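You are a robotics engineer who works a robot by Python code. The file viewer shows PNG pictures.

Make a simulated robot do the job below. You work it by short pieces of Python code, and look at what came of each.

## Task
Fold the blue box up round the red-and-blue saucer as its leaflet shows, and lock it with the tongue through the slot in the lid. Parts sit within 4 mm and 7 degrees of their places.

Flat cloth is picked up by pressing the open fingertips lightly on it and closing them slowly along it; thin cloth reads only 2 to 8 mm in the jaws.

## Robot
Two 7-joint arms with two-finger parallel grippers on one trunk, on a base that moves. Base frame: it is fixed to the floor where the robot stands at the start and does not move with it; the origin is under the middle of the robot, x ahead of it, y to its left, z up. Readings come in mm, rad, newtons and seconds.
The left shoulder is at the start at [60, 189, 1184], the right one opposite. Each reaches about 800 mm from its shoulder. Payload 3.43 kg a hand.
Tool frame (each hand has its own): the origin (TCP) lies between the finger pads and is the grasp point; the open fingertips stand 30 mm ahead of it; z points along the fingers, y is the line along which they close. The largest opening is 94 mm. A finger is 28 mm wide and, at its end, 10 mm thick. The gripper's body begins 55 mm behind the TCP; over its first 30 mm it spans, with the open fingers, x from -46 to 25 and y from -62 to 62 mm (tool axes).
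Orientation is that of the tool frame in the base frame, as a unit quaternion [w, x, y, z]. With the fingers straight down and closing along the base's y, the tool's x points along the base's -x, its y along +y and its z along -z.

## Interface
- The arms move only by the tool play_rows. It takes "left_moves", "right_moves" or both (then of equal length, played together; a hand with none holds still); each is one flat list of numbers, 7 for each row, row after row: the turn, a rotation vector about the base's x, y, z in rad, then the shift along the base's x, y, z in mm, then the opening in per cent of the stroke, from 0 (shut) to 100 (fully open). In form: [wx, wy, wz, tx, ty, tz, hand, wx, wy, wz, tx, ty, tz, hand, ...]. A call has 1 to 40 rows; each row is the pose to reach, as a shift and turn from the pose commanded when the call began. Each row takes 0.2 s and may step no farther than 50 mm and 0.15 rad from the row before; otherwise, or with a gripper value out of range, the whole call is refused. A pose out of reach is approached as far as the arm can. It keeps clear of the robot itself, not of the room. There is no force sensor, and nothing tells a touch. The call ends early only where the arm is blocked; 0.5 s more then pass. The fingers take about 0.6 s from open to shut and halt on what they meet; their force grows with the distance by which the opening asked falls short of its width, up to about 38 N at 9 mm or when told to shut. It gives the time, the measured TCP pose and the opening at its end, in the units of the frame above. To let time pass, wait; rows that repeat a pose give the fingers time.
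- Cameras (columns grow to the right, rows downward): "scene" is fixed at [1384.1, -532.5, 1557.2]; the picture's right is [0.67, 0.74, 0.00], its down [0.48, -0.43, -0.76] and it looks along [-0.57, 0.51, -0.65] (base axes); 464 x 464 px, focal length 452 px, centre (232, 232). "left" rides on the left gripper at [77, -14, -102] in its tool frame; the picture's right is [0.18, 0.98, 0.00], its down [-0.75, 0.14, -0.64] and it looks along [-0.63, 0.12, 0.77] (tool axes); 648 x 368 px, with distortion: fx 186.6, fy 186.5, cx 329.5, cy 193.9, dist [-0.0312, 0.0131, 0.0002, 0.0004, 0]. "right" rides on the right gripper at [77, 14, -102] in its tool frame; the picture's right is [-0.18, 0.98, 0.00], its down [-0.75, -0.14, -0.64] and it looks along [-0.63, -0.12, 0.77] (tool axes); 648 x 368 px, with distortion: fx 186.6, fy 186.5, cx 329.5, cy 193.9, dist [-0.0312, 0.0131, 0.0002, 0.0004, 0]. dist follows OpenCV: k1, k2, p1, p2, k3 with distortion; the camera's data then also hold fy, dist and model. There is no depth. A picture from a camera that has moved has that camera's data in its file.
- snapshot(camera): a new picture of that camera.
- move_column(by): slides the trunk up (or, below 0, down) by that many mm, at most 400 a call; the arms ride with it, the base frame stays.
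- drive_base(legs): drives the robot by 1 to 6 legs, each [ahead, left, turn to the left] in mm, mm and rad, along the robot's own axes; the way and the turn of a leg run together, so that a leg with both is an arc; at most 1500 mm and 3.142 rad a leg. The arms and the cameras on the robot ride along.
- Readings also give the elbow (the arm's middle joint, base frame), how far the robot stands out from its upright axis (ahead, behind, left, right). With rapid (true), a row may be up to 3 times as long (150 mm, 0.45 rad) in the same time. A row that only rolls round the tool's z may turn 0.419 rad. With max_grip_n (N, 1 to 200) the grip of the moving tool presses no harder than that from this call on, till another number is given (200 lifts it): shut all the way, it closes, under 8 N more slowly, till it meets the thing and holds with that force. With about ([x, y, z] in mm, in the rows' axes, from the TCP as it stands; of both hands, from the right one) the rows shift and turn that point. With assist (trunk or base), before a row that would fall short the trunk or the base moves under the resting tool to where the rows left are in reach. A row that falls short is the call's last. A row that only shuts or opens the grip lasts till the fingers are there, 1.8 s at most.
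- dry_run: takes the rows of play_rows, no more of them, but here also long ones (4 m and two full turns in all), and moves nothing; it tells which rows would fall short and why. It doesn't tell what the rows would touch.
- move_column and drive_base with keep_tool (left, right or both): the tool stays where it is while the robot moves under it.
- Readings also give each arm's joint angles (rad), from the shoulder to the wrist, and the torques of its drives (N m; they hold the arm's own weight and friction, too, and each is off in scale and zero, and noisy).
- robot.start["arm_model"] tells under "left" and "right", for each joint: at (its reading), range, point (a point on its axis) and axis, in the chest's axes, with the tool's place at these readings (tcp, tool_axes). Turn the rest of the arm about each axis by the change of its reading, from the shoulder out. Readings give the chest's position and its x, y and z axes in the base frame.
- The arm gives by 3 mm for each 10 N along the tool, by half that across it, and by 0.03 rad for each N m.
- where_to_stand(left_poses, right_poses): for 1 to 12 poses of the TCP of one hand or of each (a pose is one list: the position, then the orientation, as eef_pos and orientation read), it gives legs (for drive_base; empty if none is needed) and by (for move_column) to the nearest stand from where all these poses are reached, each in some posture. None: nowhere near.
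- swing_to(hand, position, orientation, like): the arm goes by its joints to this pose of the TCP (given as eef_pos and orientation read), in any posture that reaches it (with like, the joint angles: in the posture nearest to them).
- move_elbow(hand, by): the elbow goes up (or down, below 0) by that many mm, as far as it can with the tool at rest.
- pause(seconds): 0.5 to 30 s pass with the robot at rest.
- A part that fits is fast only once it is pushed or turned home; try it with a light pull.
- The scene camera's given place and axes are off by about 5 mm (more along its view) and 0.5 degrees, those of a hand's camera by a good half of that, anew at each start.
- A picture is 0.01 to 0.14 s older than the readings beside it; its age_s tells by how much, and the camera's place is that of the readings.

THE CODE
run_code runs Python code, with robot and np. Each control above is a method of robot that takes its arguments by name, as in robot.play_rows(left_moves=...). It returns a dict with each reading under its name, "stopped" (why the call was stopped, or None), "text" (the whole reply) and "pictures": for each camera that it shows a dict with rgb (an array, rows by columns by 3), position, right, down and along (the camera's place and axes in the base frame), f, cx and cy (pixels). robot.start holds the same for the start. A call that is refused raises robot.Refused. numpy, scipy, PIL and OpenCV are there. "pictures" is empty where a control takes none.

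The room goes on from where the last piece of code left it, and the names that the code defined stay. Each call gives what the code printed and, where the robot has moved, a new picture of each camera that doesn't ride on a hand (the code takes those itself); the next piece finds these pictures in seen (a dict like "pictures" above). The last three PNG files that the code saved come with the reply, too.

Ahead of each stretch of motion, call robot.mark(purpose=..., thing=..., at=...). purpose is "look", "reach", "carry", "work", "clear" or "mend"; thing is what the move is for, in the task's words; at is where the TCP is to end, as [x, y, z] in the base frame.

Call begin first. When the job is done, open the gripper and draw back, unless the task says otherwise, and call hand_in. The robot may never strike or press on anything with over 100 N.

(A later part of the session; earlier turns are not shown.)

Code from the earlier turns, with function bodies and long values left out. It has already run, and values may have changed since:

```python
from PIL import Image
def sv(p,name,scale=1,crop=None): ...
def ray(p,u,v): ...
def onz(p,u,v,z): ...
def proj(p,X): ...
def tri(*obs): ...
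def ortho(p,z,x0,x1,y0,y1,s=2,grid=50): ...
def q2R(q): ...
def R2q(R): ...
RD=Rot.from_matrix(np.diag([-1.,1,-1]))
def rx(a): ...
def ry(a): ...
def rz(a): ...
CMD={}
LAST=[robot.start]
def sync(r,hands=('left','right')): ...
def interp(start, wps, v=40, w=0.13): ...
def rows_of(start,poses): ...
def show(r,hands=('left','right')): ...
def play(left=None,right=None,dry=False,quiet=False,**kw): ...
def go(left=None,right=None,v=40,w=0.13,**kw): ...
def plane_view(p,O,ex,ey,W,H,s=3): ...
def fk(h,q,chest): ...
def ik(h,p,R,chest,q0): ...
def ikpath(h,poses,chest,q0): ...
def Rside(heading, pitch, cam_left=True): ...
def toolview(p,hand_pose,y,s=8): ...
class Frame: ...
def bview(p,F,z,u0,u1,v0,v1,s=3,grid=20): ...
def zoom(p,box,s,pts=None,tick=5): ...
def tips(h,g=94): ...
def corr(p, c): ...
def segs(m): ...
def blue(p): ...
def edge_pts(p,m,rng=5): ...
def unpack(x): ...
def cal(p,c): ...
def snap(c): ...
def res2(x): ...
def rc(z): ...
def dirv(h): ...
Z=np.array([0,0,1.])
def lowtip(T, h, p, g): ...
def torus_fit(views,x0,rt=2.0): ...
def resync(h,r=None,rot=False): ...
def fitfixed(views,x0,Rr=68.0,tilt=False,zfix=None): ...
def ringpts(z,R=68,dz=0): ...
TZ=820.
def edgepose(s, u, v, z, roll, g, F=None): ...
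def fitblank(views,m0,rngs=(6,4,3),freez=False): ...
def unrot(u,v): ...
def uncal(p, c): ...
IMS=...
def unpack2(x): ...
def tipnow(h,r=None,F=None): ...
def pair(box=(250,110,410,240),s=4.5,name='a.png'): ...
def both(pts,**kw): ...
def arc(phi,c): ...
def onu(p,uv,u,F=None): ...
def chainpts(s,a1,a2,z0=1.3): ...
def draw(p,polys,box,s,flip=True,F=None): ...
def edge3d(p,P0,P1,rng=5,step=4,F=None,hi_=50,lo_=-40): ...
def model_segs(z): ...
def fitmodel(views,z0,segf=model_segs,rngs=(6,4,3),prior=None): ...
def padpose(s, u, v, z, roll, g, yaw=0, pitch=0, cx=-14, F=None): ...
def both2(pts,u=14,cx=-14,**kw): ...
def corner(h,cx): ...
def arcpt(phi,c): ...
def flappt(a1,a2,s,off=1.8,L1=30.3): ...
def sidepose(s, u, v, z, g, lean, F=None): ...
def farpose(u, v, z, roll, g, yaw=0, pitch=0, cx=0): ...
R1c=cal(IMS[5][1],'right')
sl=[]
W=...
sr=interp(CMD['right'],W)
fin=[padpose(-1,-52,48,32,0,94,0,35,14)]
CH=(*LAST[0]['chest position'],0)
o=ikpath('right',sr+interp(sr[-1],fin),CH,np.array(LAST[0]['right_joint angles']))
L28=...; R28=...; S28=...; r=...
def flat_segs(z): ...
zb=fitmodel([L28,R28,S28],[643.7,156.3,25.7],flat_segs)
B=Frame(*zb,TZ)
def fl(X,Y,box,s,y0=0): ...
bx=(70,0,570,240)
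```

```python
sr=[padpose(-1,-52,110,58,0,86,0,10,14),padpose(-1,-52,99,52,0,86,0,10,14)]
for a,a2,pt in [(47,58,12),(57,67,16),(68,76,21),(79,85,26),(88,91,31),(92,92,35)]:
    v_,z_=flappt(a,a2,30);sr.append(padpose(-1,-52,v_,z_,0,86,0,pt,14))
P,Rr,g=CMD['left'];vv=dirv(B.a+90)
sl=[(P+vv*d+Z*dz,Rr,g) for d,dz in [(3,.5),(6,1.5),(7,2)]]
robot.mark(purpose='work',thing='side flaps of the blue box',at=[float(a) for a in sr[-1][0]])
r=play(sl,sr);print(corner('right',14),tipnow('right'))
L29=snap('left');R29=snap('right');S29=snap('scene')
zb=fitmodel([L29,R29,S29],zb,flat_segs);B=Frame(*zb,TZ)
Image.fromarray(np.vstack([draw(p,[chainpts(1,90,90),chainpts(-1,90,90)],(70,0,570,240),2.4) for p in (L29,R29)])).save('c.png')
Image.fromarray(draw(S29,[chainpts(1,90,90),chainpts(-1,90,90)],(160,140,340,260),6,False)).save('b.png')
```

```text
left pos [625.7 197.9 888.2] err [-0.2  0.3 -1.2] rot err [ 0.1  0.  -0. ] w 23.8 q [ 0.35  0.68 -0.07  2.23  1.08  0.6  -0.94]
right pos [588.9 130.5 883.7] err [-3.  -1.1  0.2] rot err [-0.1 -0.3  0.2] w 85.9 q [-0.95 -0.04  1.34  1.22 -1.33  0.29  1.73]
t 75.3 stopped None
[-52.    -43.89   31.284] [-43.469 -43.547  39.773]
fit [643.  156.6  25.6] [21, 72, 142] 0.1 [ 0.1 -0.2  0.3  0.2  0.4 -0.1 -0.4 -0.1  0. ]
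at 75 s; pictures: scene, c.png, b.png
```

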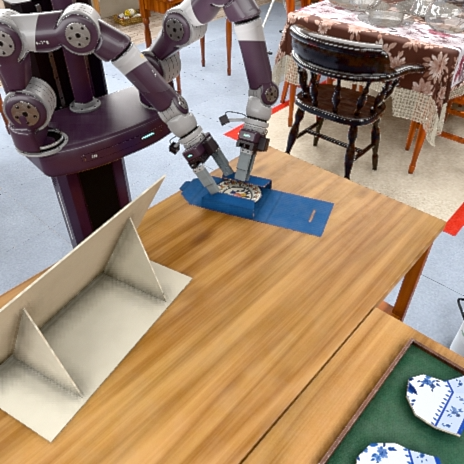

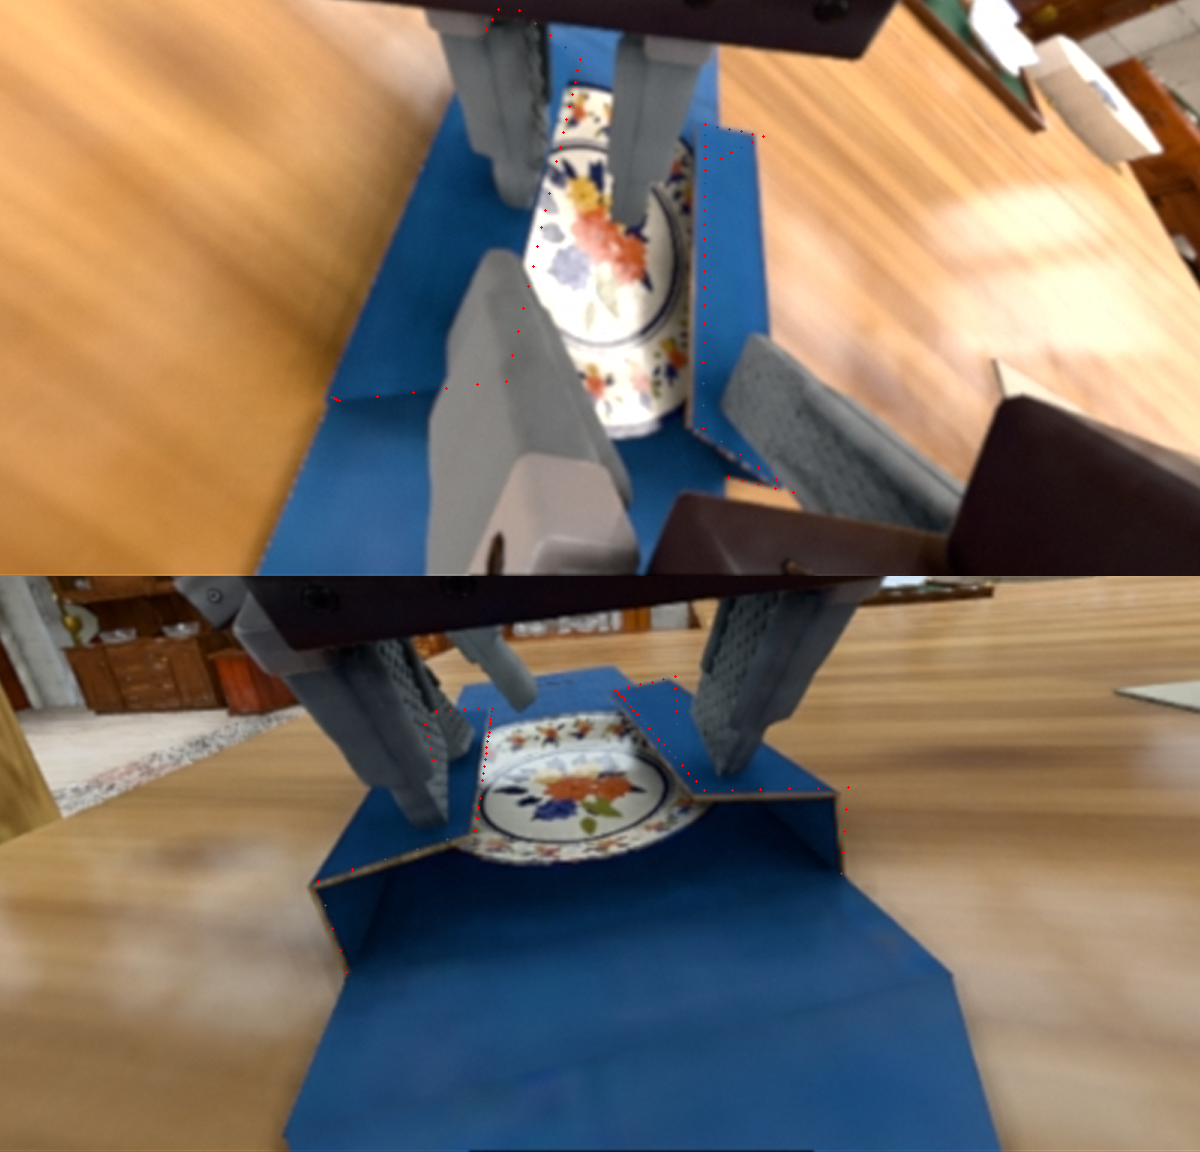

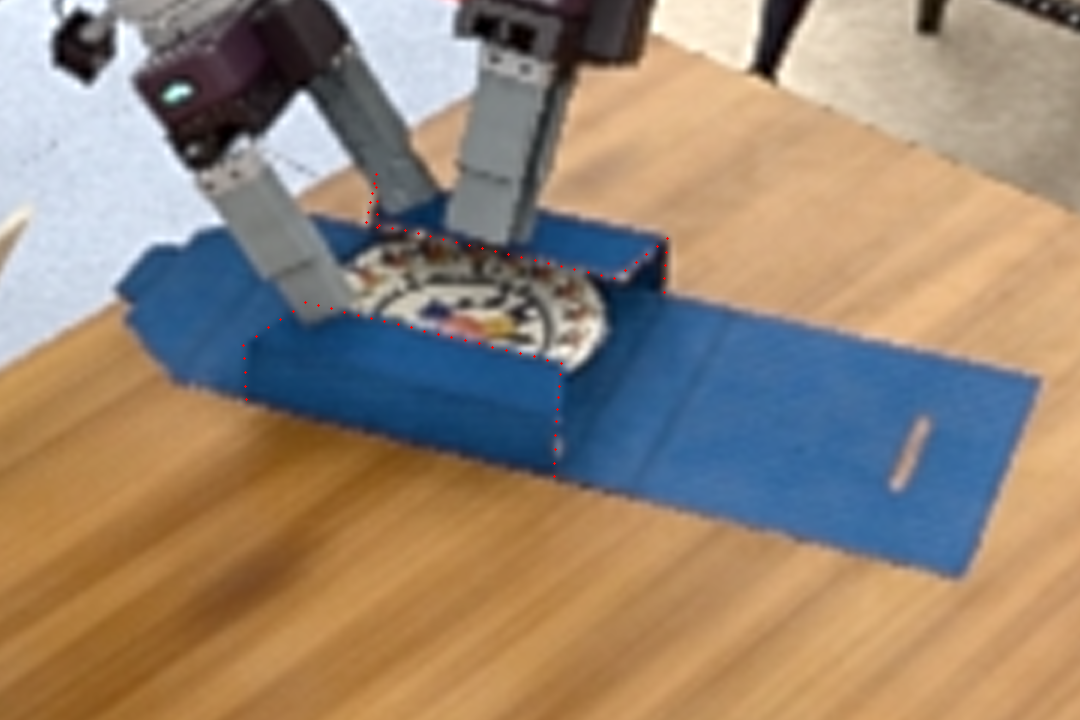

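```python
P,Rr,g=CMD['left']
hov=farpose(200,45,75,-6,48)
W=[(P+Z*14+vv*3,Rr,g,14),(P+Z*40+dirv(B.a)*35+vv*5,rz(-10)*B.R*rx(-22)*RD,30,30),hov+(30,.14)]
r=go(left=W,dry=True)
if 'every row' in r['text']:
    robot.mark(purpose='reach',thing='lid of the blue box',at=[float(a) for a in farpose(256,45,0,2.5,48)[0]])
    r=go(left=W)
    R30=snap('right')
    Image.fromarray(draw(R30,[chainpts(1,90,90),chainpts(-1,90,90)],(170,40,470,240),4)).save('c.png')
    print(r['right_eef_pos'],r['right_joint torques'])
```

```text
every row is in reach
left pos [780.5 272.3 921.4] err [ 1.7  0.8 -0.3] rot err [-0.1  0.2  0. ] w 47.9 q [ 0.17  0.93 -0.22  1.57 -0.04  0.76 -1.27]
t 79.1 stopped None
[589.0, 130.3, 883.6] [0.3, -8.25, -9.02, -3.05, 0.02, 0.12, 0.11]
at 79 s; pictures: scene, c.png
```

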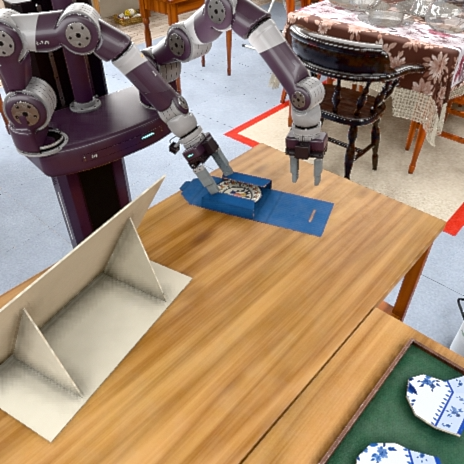

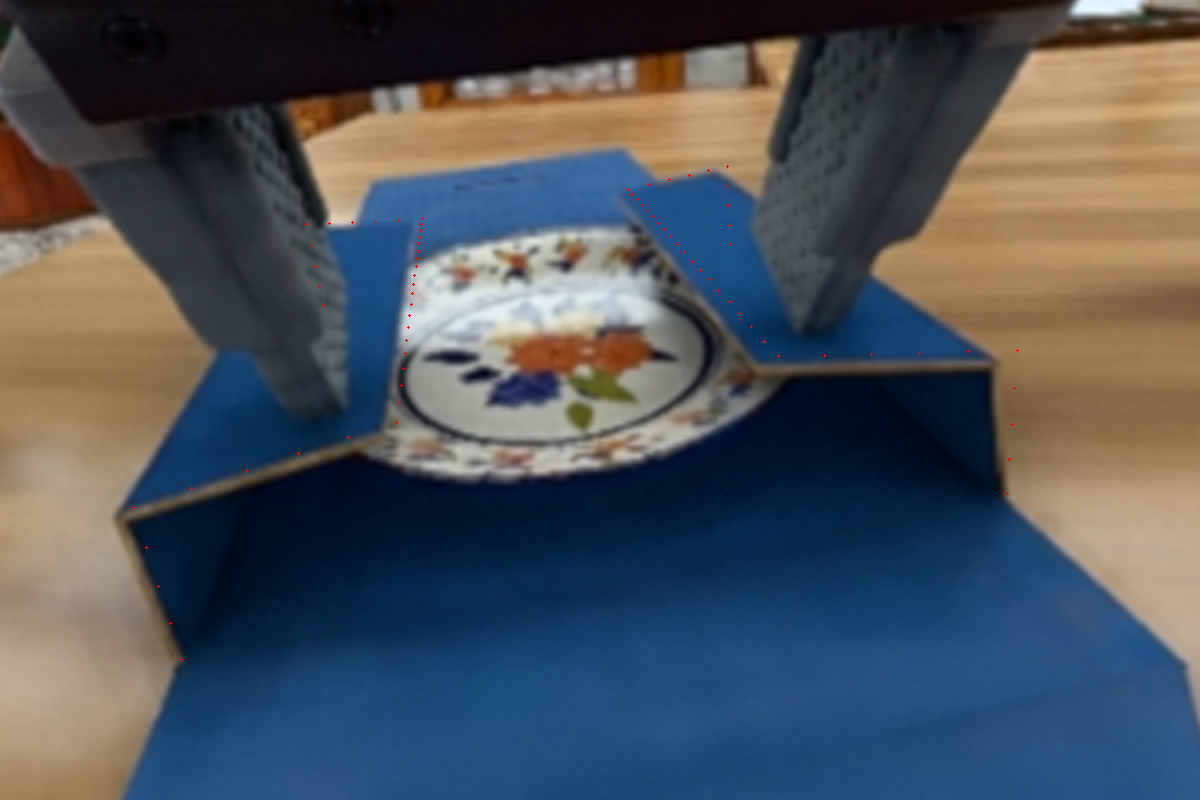

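```python
r=robot.drive_base(legs=[[0,0,-0.28]],keep_tool='both');LAST[0]=r;show(r);print(r['robot x, y, heading'],r['chest position'])
R31=snap('right')
a=draw(R31,[chainpts(1,90,90),chainpts(-1,90,90)],(170,40,470,240),3)
if r['stopped'] is None and np.linalg.norm(np.array(r['right_eef_pos'])-[589,130.3,883.6])<6:
    r=robot.move_column(by=70,keep_tool='both');LAST[0]=r;show(r);print(r['robot x, y, heading'],r['chest position'])
R31=snap('right')
Image.fromarray(np.vstack([a,draw(R31,[chainpts(1,90,90),chainpts(-1,90,90)],(170,40,470,240),3)])).save('c.png')
```

```text
left pos [775.8 275.4 921.5] err [-3.   3.9 -0.2] rot err [0.1 0.2 0.3] w 47.9 q [ 0.52  0.78 -0.15  1.78 -0.04  0.63 -1.34]
right pos [588.4 133.5 883.9] err [-3.5  1.9  0.4] rot err [-0.   0.2  0.7] w 85.9 q [-1.12  0.18  1.13  1.18 -1.24  0.23  1.56]
t 81.8 stopped None
[221.8, -12.6, -0.269] [223.9, -8.3, 1083.1]
left pos [777.  276.7 922. ] err [-1.8  5.2  0.3] rot err [0.1 0.2 0.3] w 47.9 q [ 0.52  0.93 -0.12  1.77 -0.05  0.47 -1.33]
right pos [588.  133.8 884.3] err [-3.9  2.2  0.8] rot err [-0.  -0.   0.4] w 85.9 q [-1.12  0.29  1.4   0.84 -1.4   0.22  1.72]
t 83.5 stopped None
[221.8, -12.6, -0.269] [223.2, -9.5, 1153.8]
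at 84 s; pictures: scene, c.png
```

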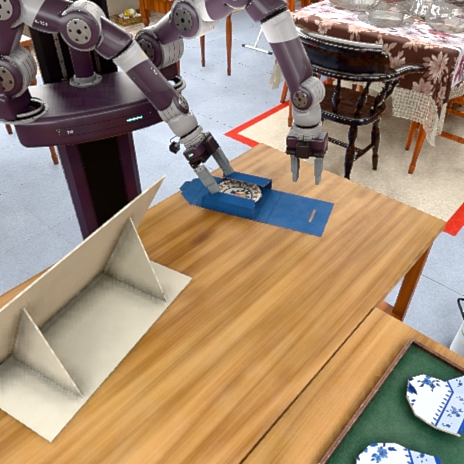

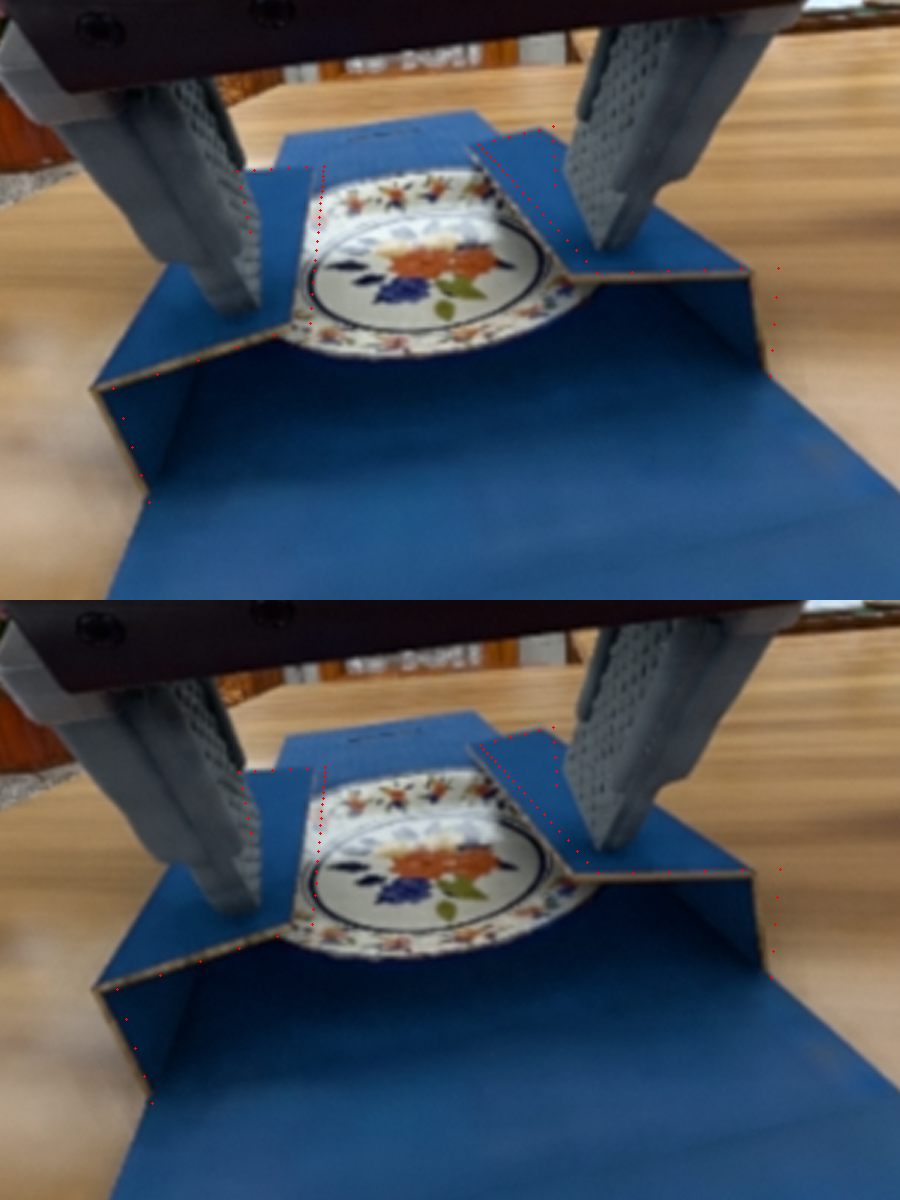

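```python
resync('left',rot=True);resync('right',rot=True)
L31=snap('left');S31=snap('scene')
zb=fitmodel([L31,S31],zb,flat_segs);B=Frame(*zb,TZ)
def lidtip(cx=-14,r=None):
    r=r or LAST[0];R=q2R(r['left_orientation']);g=r['left_gripper_width']
    return B.l(np.array(r['left_eef_pos'])+R.apply([cx,g/2+1,29.5]))
def far(u,z,roll=2.5,yaw=3,pitch=-.8,g=48,v=25,cx=-14): return farpose(u,v,z,roll,g,yaw,pitch,cx)
sl=interp(CMD['left'],[far(258,28)+(30,),far(258,8)+(12,)])
test=[far(257,-.5),far(249,24,2.5,3,14),far(232,78,-4,-2,14),far(176,138,-10,-2,14),far(95,162,-10,-2,25)]
r=play(sl+test,None,dry=True)
if 'row 1' not in r['text'][:200]:
    robot.mark(purpose='reach',thing='lid of the blue box',at=[float(a) for a in far(255,0)[0]])
    r=play(sl[:2],None);
    if np.linalg.norm(np.array(r['left_eef_pos'])-CMD['left'][0])<8:
        r=play(sl[2:],None);print(lidtip(),r['left_joint torques'])
        L32=snap('left');zb2=fitmodel([L32],zb,flat_segs)
        Image.fromarray(zoom(L32,(200,20,460,240),4.5,None,0)[::-1,::-1]).save('a.png')
```

```text
fit [643.2 156.7  25.5] [92, 142] 0.1 [ 0.3  0.1  0.3 -0.3 -0.1 -0. ]
every row is in reach
left pos [816.7 286.2 891.9] err [-1.1 -2.  -1.3] rot err [-0.1  0.5  0.3] w 47.9 q [ 0.52  1.16 -0.18  1.44 -0.02  0.73 -1.4 ]
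t 84.4 stopped None
left pos [838.7 291.4 857.9] err [ 0.6 -2.6 -0.9] rot err [-0.2  0.   0.2] w 47.9 q [ 0.53  1.34 -0.2   1.19 -0.01  0.86 -1.43]
t 86.3 stopped None
[257.324  22.4     7.15 ] [0.43, -23.57, -7.5, -4.16, 0.0, 0.41, 0.03]
fit [643.5 157.1  25.6] [74] 0.1 [-0.  -0.  -0.2]
at 86 s; pictures: scene, a.png
```

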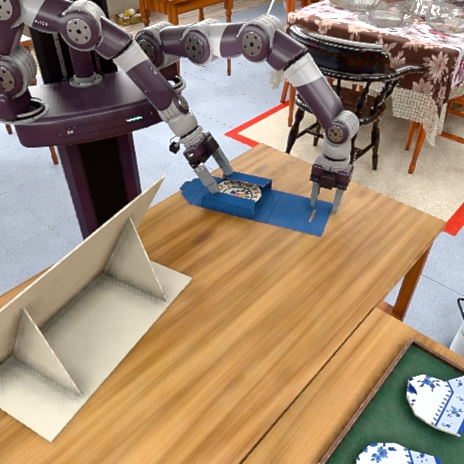

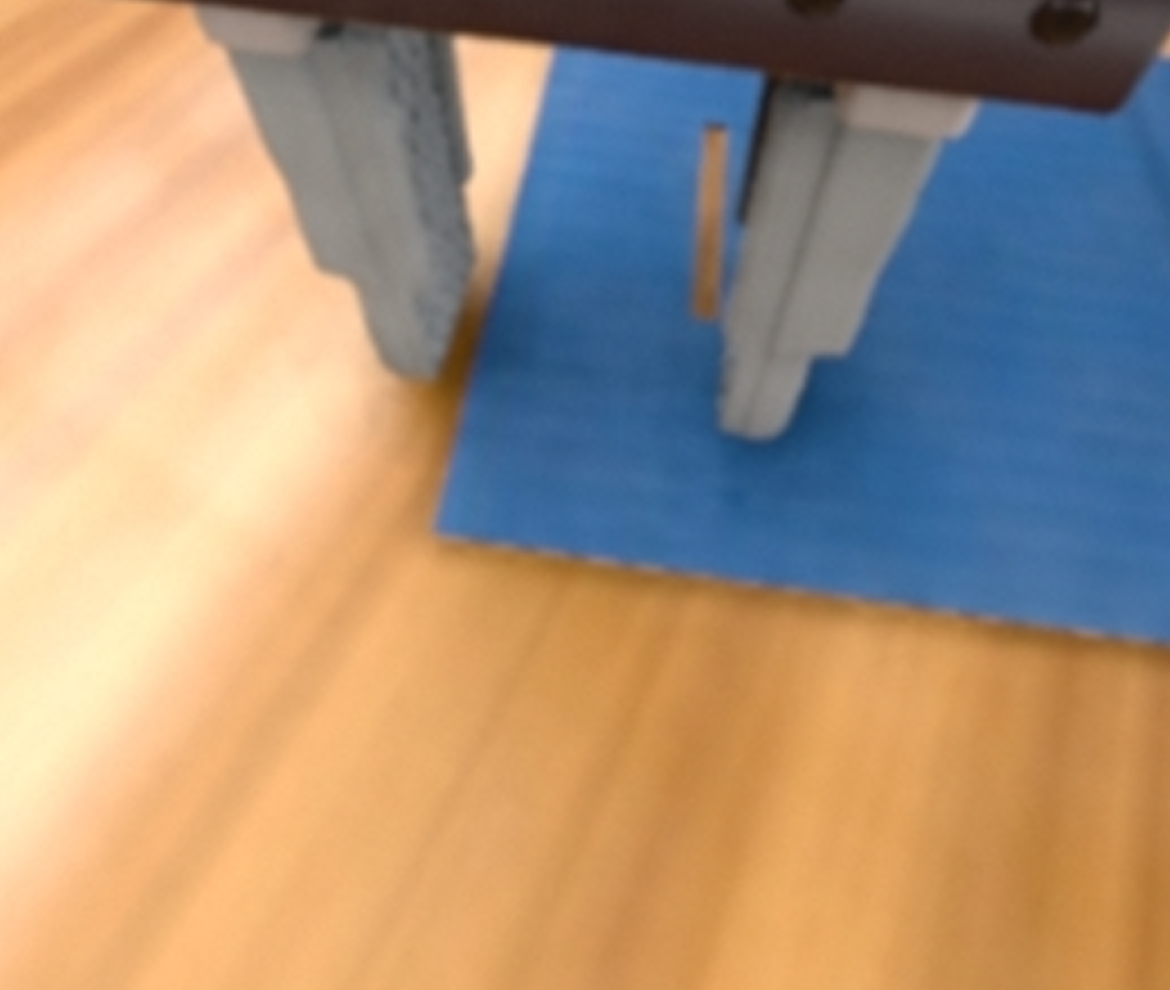

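```python
robot.mark(purpose='work',thing='lid of the blue box',at=[float(a) for a in far(245,40,2.5,0,14)[0]])
r=play([far(257.6,2.8),far(257,.4),far(255.3,.2),far(253.6,.2),far(252.5,.4)],None);print(lidtip(),r['left_joint torques'],r['right_joint torques'])
L33=snap('left');S33=snap('scene');zb2=fitmodel([L33,S33],zb,flat_segs)
Image.fromarray(zoom(L33,(250,100,420,240),6,None,0)[::-1,::-1]).save('a.png')
```

```text
left pos [834.8 290.6 850.9] err [ 1.6 -1.  -0.3] rot err [-0.1 -0.5  0.3] w 48.6 q [ 0.53  1.33 -0.18  1.22 -0.01  0.82 -1.43]
t 87.6 stopped None
[254.104  23.345   0.357] [0.13, -21.96, -5.88, -2.45, 0.05, 1.46, 0.01] [0.29, -11.22, -9.36, -3.31, 0.04, 0.12, 0.04]
fit [642.3 157.5  25.5] [65, 125] 0.13 [ 0.7 -0.3  1.3 -0.7  0.3  0.5]
at 88 s; pictures: scene, a.png
```

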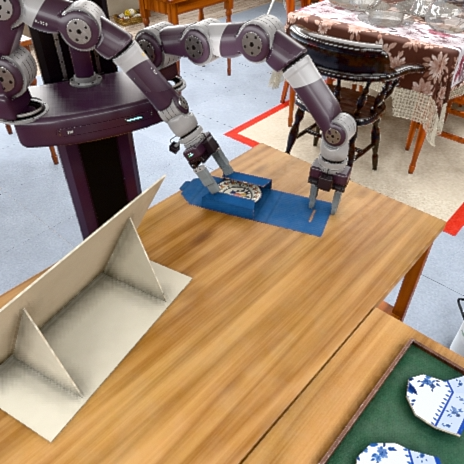

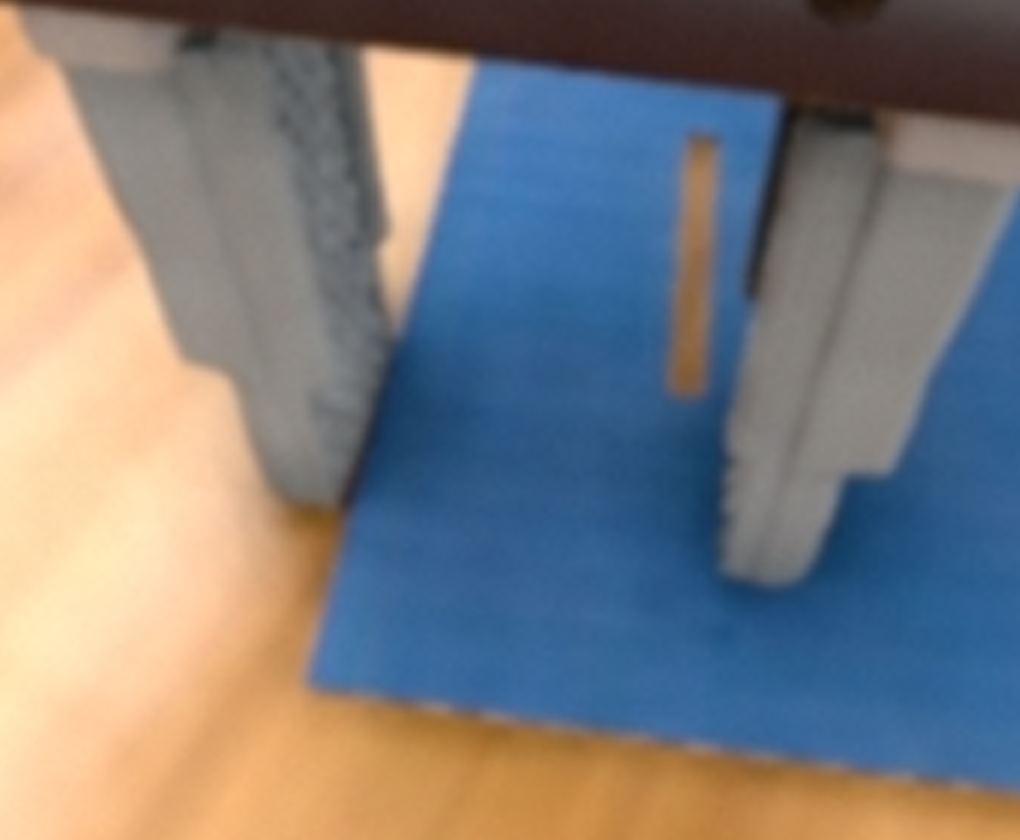

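```python
def lidpt(a1,a2,s=145.6,off=0.): 
    return flappt(a1,a2,s,off,32.5)
sl=[far(252.4,-1.6),far(252.3,-1.6),far(252.2,1.5),far(252.1,6),far(251.7,12),far(251.1,18,pitch=1),far(250.3,23,pitch=5),far(249.7,26,pitch=10),far(249.2,28.5,yaw=2,pitch=15),far(249,30,yaw=-1,pitch=17)]
r=play(sl,None);print(lidtip(),lidtip(14),r['left_joint torques'])
L34=snap('left');S34=snap('scene');R34=snap('right')
def lidpts(a1,a2):
    u1,z1=lidpt(a1,0,0);u2,z2=lidpt(a1,a2)
    return np.array([(75,74.7,1.3),(u1,74.7,z1),(u2,74.7,z2),(u2,-74.7,z2),(u1,-74.7,z1),(75,-74.7,1.3)])
def lid_segs(z):
    out=[]
    for s in (1,-1):
        Q=[(-78,s*74.7,1.3),(-109.6,s*74.7,1.3),(-154.5,s*40,1.3)];out+=list(zip(Q[:-1],Q[1:]))
    P=lidpts(*z[3:5]);out+=list(zip(P[:-1],P[1:]));return np.array(out,float)
z34=fitmodel([L34,S34,R34],np.r_[zb2,4,7],lid_segs);print(lidpt(*z34[3:5]))
Image.fromarray(draw(L34,[lidpts(*z34[3:5])],(150,0,450,240),4)).save('a.png')
Image.fromarray(draw(S34,[lidpts(*z34[3:5])],(160,130,360,260),5.5,False)).save('b.png')
```

```text
left pos [824.7 297.  875.7] err [-1.2  1.4  0.5] rot err [ 0.2 -0.1  0.1] w 48.0 q [ 0.66  1.23 -0.15  1.33  0.42  0.8  -1.8 ]
t 89.9 stopped None
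[248.644  26.837  30.525] [247.814  53.626  22.42 ] [0.73, -22.08, -7.42, -4.1, 0.1, 0.45, 0.09]
fit [642.  156.6  25.7  -0.1   0.4] [107, 137, 92] 0.13 [-0.1 -0.2  1.1  0.1  0.3  0.1 -0.  -0.1 -1. ]
(np.float64(253.0980802005146), np.float64(1.9835815911916095))
at 90 s; pictures: scene, a.png, b.png
```

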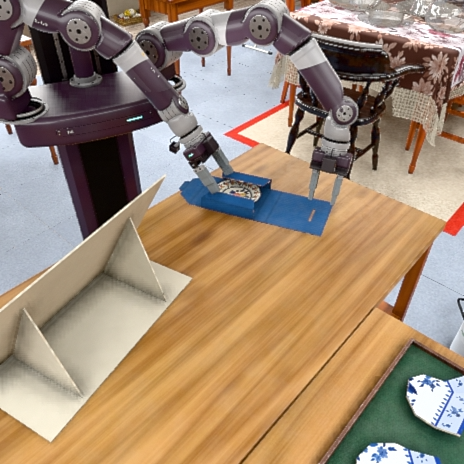

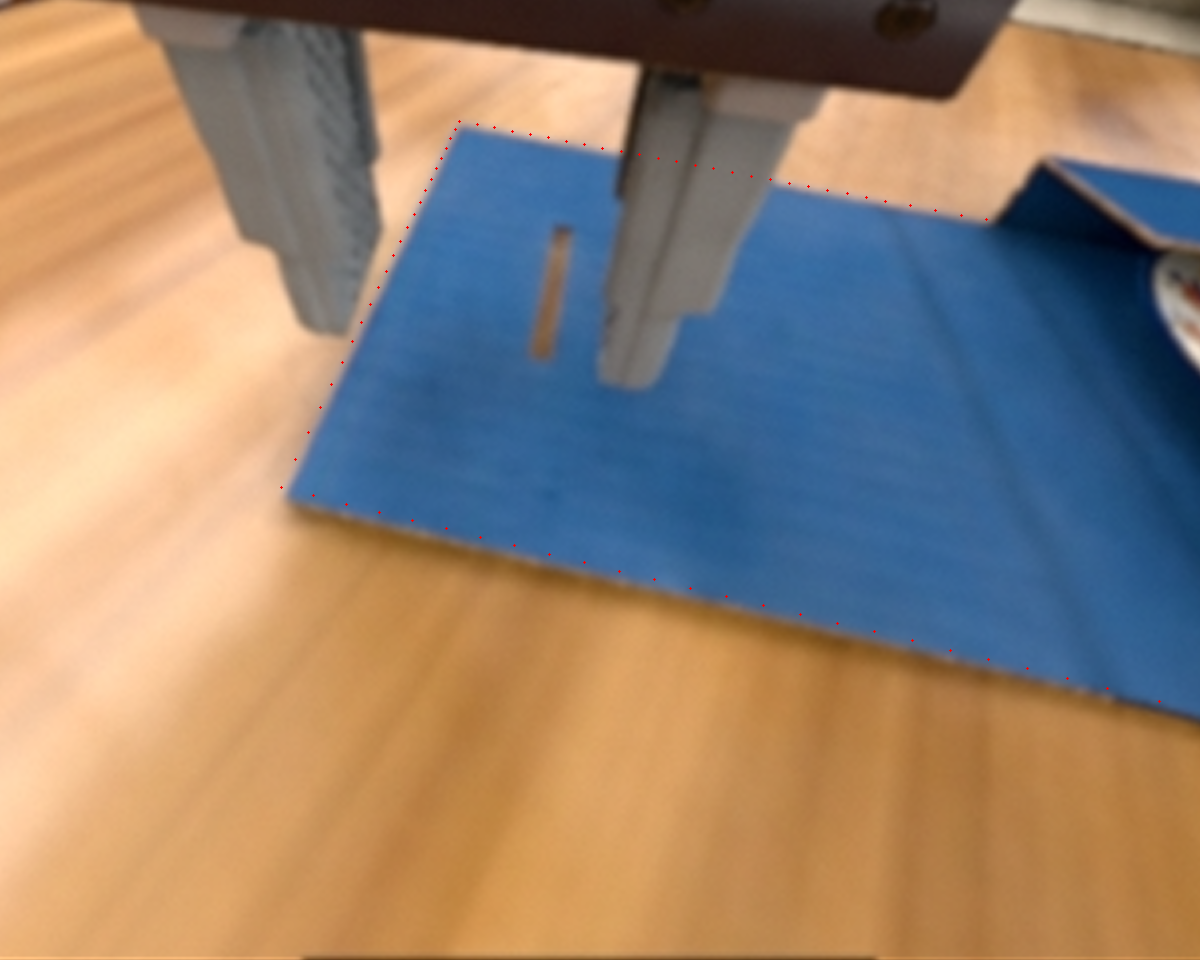

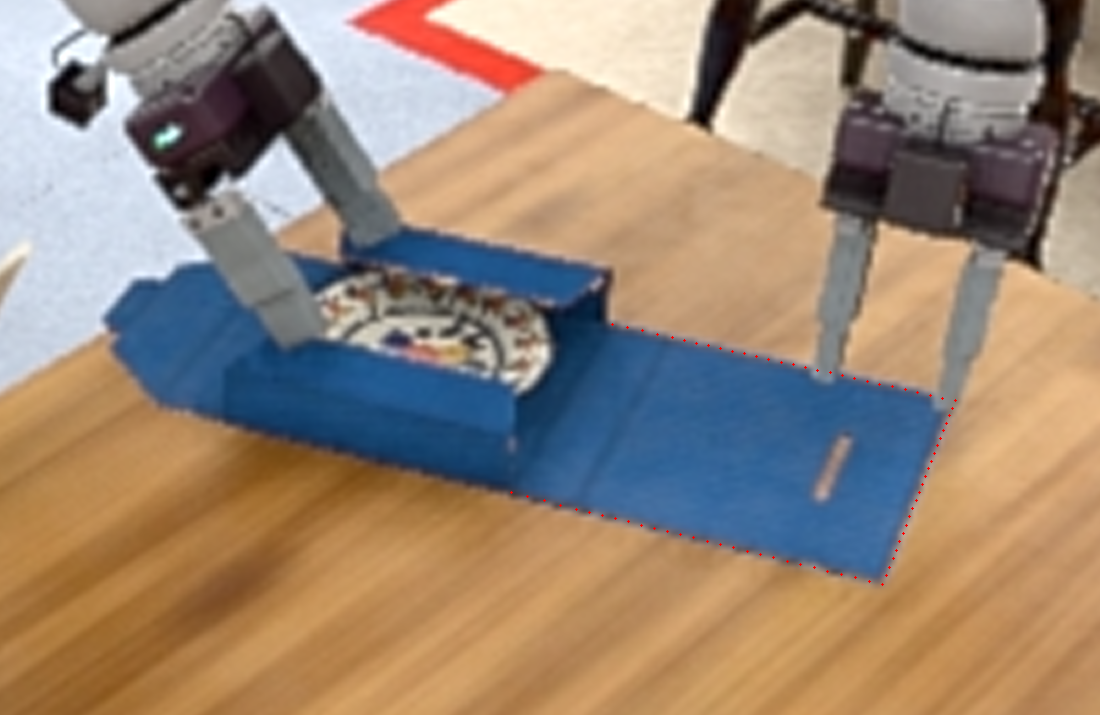

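```python
B=Frame(*z34[:3],TZ)
def far(u,z,roll=1.5,yaw=3,pitch=-.8,g=90,v=25,cx=-14): return farpose(u,v,z,roll,g,yaw,pitch,cx)
robot.mark(purpose='mend',thing='lid of the blue box',at=[float(a) for a in far(254,0)[0]])
sl=[far(254,27,2.5,1,12,58),far(258,20,2,2,6,72),far(258.5,11,1.5,3,0,86),far(258,4),far(257.3,-1),far(255.3,-1.5),far(253.5,-1.5),far(252.2,-1.2)]
r=play(sl,None);print(lidtip(),r['left_joint torques'])
L35=snap('left');S35=snap('scene');zb2=fitmodel([L35,S35],z34[:3],flat_segs)
a=zoom(L35,(230,90,440,240),4,None,0)[::-1,::-1]
robot.mark(purpose='work',thing='lid of the blue box',at=[float(a_) for a_ in far(245,40,1.5,0,14)[0]])
r=play([far(251.7,.5),far(251.2,3),far(250.6,6),far(249.9,10)],None);print(lidtip(),r['left_joint torques'])
L36=snap('left');S36=snap('scene')
z36=fitmodel([L36,S36],np.r_[zb2,2,2],lid_segs);print(lidpt(*z36[3:5]))
Image.fromarray(np.vstack([a,zoom(L36,(230,90,440,240),4,None,0)[::-1,::-1]])).save('a.png')
```

```text
left pos [812.6 282.9 851.3] err [ 1.1 -0.7  1.6] rot err [ 0.2 -0.4  0.1] w 90.4 q [ 0.52  1.23 -0.12  1.37 -0.02  0.69 -1.41]
t 91.8 stopped None
[253.349  23.962   0.743] [-0.79, -18.72, -4.15, -1.19, 0.14, 1.21, -0.02]
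fit [641.6 156.3  25.7] [65, 124] 0.1 [ 0.2 -0.1  0.7 -0.2  0.1  0.2]
left pos [810.7 282.4 860.4] err [ 1.3 -0.2 -0.5] rot err [ 0.2 -0.1  0.1] w 90.2 q [ 0.52  1.19 -0.12  1.4  -0.02  0.69 -1.41]
t 92.9 stopped None
[251.205  24.415   9.639] [0.03, -20.74, -5.99, -2.45, 0.03, 1.35, -0.03]
fit [639.6 154.8  25.9   1.5   1.7] [62, 125] 0.11 [ 0.6  0.1  0.2 -0.6 -0.1  0.1]
(np.float64(252.86791639360445), np.float64(10.167551015049357))
at 93 s; pictures: scene, a.png
```

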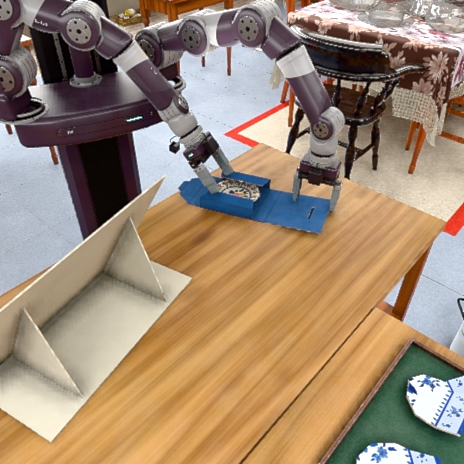

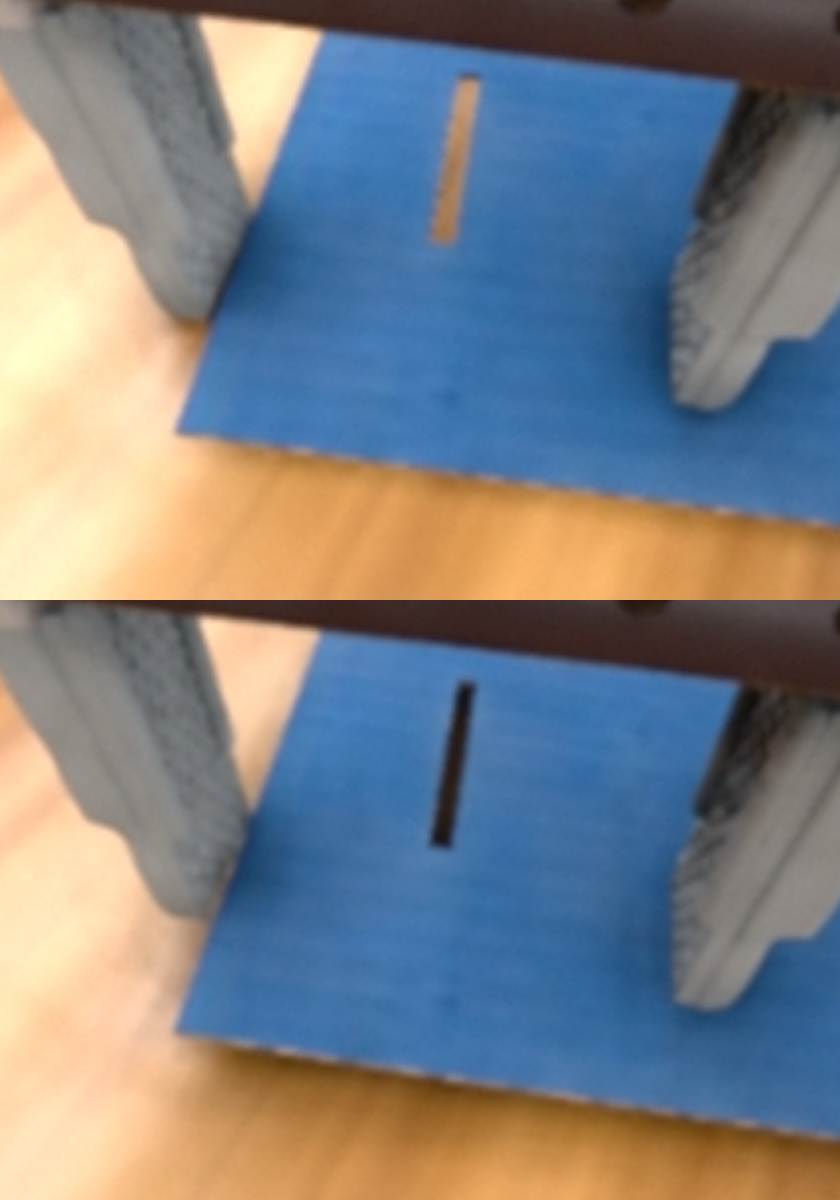

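```python
r=play([far(249.3,12.5,pitch=1),far(248.6,15,pitch=4),far(247.9,17,pitch=7),far(247.2,19,pitch=10),far(246.5,21,yaw=2,pitch=13),far(246,23,yaw=0,pitch=15)],None);print(lidtip(),lidtip(14),r['left_joint torques'])
L37=snap('left');S37=snap('scene')
z37=fitmodel([L37,S37],np.r_[z36[:3]-[2,1,0],3,5],lid_segs);print(lidpt(*z37[3:5]))
Image.fromarray(zoom(L37,(230,60,440,240),5,None,0)[::-1,::-1]).save('a.png')
```

```text
left pos [801.2 283.8 869.6] err [-1.6 -1.4  0.5] rot err [-0.1 -0.  -0.2] w 90.1 q [ 0.64  1.14 -0.09  1.47  0.43  0.67 -1.84]
t 94.6 stopped None
[243.884  24.231  23.556] [243.773  51.266  16.272] [0.69, -21.9, -6.9, -3.59, 0.05, 0.48, 0.05]
fit [638.8 154.7  25.9  -0.1   0.6] [111, 132] 0.11 [ 0.5  0.1  1.2 -0.5 -0.1  0.2]
(np.float64(253.09582137207812), np.float64(2.3146947592733245))
at 95 s; pictures: scene, a.png
```

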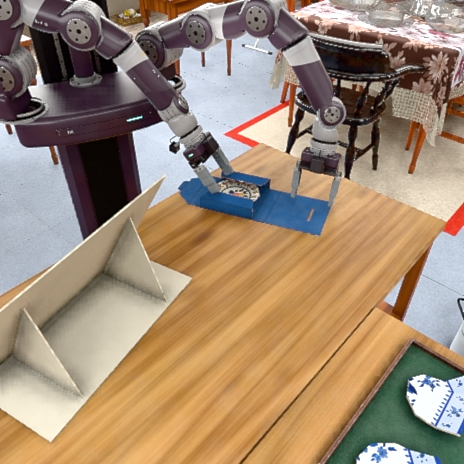

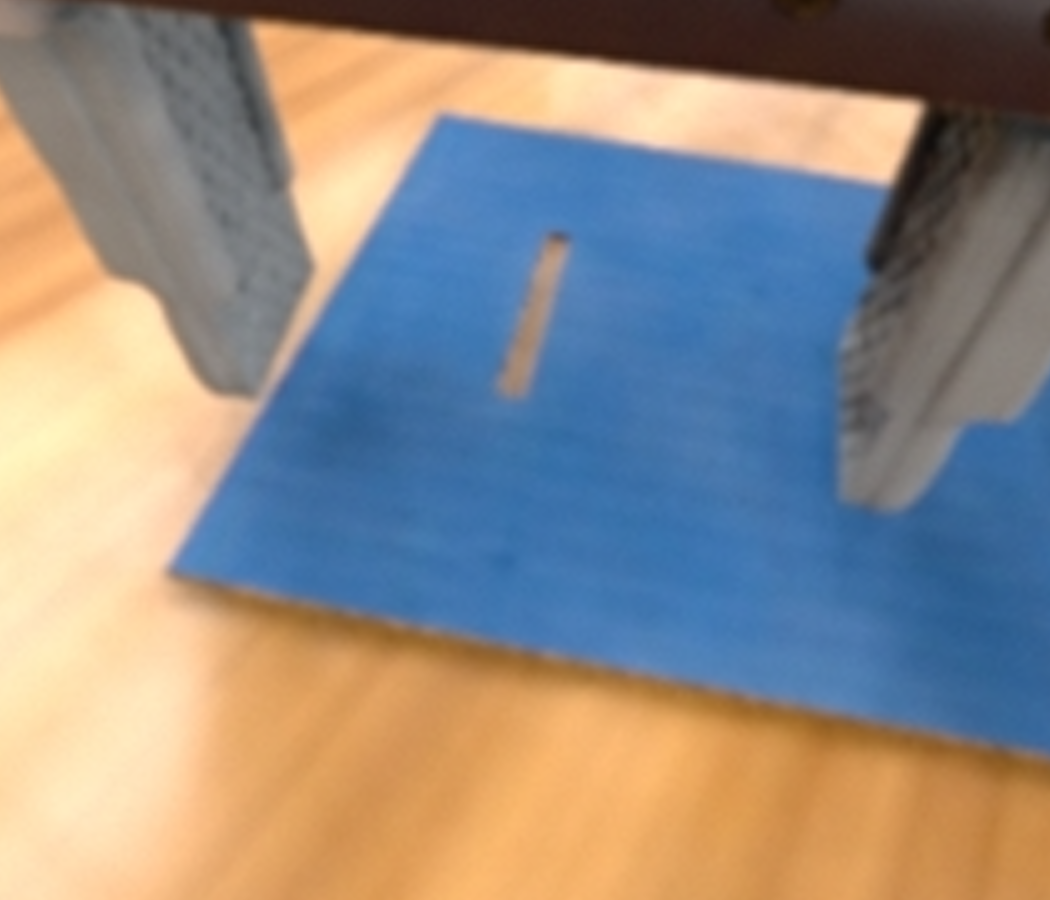

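```python
B=Frame(*z37[:3],TZ)
def far(u,z,roll=1.5,yaw=0,pitch=0,g=90,v=30,cx=0): return farpose(u,v,z,roll,g,yaw,pitch,cx)
robot.mark(purpose='mend',thing='lid of the blue box',at=[float(a) for a in far(254,0)[0]])
sl=[far(255,19,pitch=10,v=36),far(258.5,13,pitch=4,v=33),far(258.5,5),far(257.8,-1),far(255.5,-1.5),far(253.7,-1.5),far(252.4,-1.2)]
r=play(sl,None);print(lidtip(0),r['left_joint torques'])
robot.mark(purpose='work',thing='lid of the blue box',at=[float(a_) for a_ in far(*lidpt(12,70),-8)[0]])
sl=[far(251.9,.5),far(251.4,4),far(250.7,10),far(249.6,18),far(247.6,29),far(244.3,42),far(239,57)]
r=play(sl,None);print(lidtip(0),r['left_joint torques'])
L38=snap('left');S38=snap('scene')
z38=fitmodel([L38,S38],np.r_[z37[:3]-[3,1.5,0],1,22],lid_segs,rngs=(8,6,4,3));print(lidpt(*z38[3:5]))
Image.fromarray(draw(L38,[lidpts(*z38[3:5])],(120,0,450,240),3.6)).save('a.png')
```

```text
left pos [813.2 272.2 850. ] err [ 1.2 -0.1  0.5] rot err [ 0.2 -0.4 -0.1] w 90.2 q [ 0.51  1.21 -0.1   1.38  0.01  0.67 -1.36]
t 96.2 stopped None
[253.765  29.341  -0.365] [-0.2, -18.63, -4.28, -0.84, 0.1, 1.42, 0.05]
left pos [796.6 264.6 906.3] err [-3.4 -1.8 -1.4] rot err [-0.1 -0.2 -0. ] w 90.1 q [ 0.5   1.03 -0.1   1.52  0.01  0.7  -1.36]
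t 98.1 stopped None
[235.308  29.716  55.706] [0.76, -21.18, -7.12, -3.82, 0.04, 0.31, 0.01]
fit [635.  153.2  25.8   0.1  -0.2] [124, 141] 0.11 [ 0.7 -0.1  0.9 -0.7  0.1  0.4]
(np.float64(253.09974608074626), np.float64(1.174364189375226))
at 98 s; pictures: scene, a.png
```

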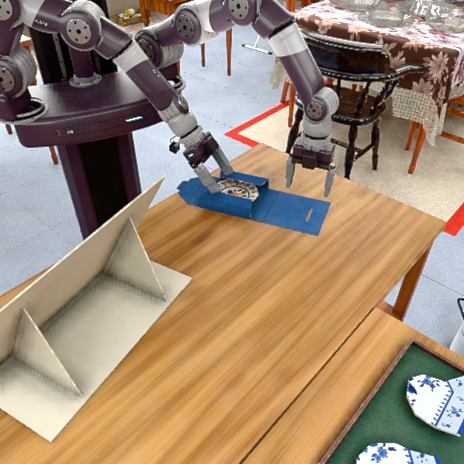

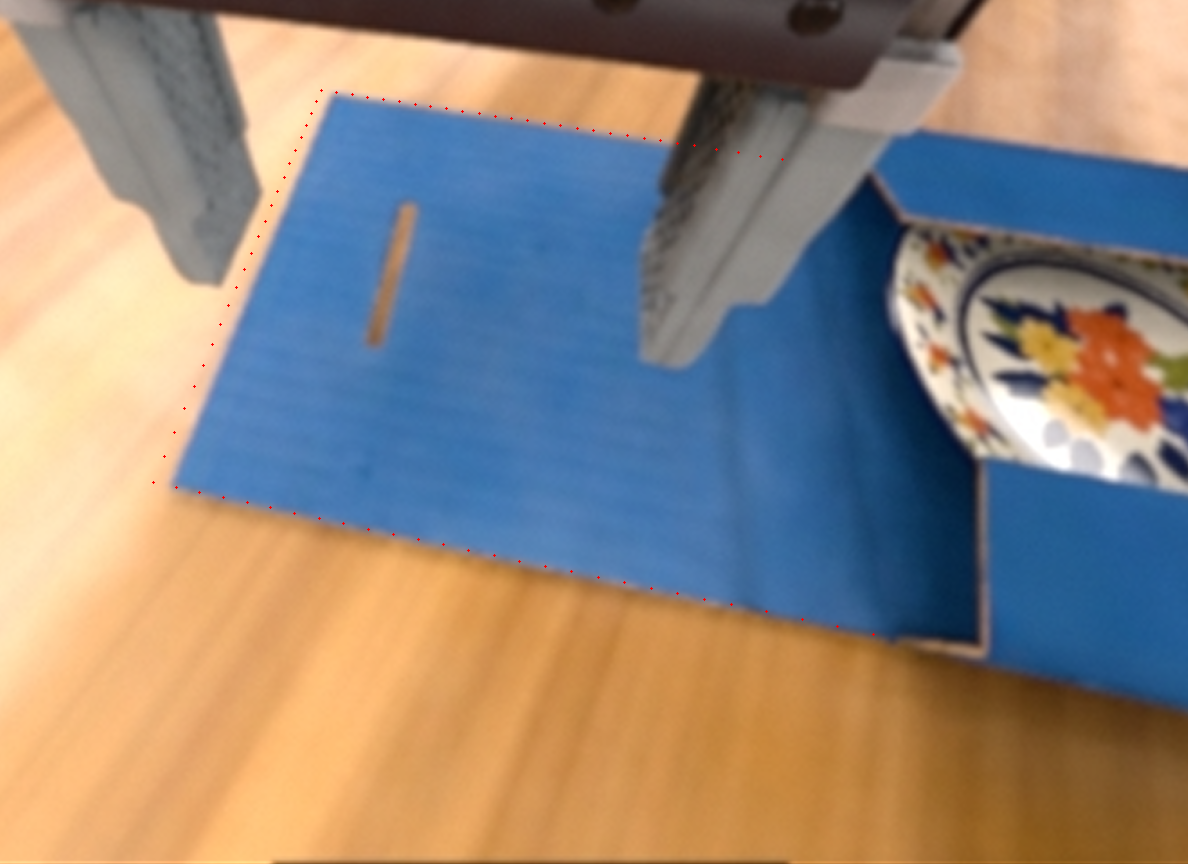

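```python
B=Frame(*z38[:3],TZ)
print(corner('right',14),LAST[0]['right_joint torques'])
robot.mark(purpose='mend',thing='lid of the blue box',at=[float(a) for a in far(254,0)[0]])
def far(u,z,roll=1.5,yaw=5,pitch=-.8,g=90,v=0,cx=-14): return farpose(u,v,z,roll,g,yaw,pitch,cx)
sl=[far(248,42,yaw=1,v=12),far(257,26,yaw=3,v=5),far(259,12),far(259,4),far(258.5,-.8),far(256.5,-1.2)]
P,Rr,g=CMD['right'];sr=[(P-Z*d,Rr,g) for d in (1.5,3,4.5,6,7.5,8.5)]
r=play(sl,sr);print(lidtip(),r['left_joint torques'],r['right_joint torques'])
L39=snap('left');S39=snap('scene');R39=snap('right');zb2=fitmodel([L39,S39],z38[:3],flat_segs)
Image.fromarray(zoom(L39,(230,90,440,240),5,None,0)[::-1,::-1]).save('a.png')
Image.fromarray(draw(R39,[chainpts(1,90,90),chainpts(-1,90,90)],(170,40,470,240),4)).save('c.png')
```

```text
[-45.058 -40.884  32.116] [0.44, -11.08, -9.01, -3.22, 0.07, 0.12, 0.04]
left pos [819.4 261.8 850.6] err [0.6 0.2 0.9] rot err [-0.2 -0.4  0.4] w 89.9 q [ 0.48  1.22 -0.09  1.34 -0.01  0.7  -1.4 ]
right pos [588.3 133.6 878.7] err [ 0.3 -0.2  2.9] rot err [0.2 0.  0.3] w 85.8 q [-1.12  0.3   1.42  0.8  -1.41  0.22  1.73]
t 99.5 stopped None
[257.372  -0.      0.072] [-0.24, -20.84, -5.68, -2.88, 0.11, 0.09, 0.02] [0.49, -9.9, -7.22, -2.23, 0.07, 0.18, 0.12]
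fit [635.3 152.6  26. ] [70, 116] 0.11 [ 0.8  0.2  0.2 -0.8 -0.2  0.4]
at 100 s; pictures: scene, a.png, c.png
```

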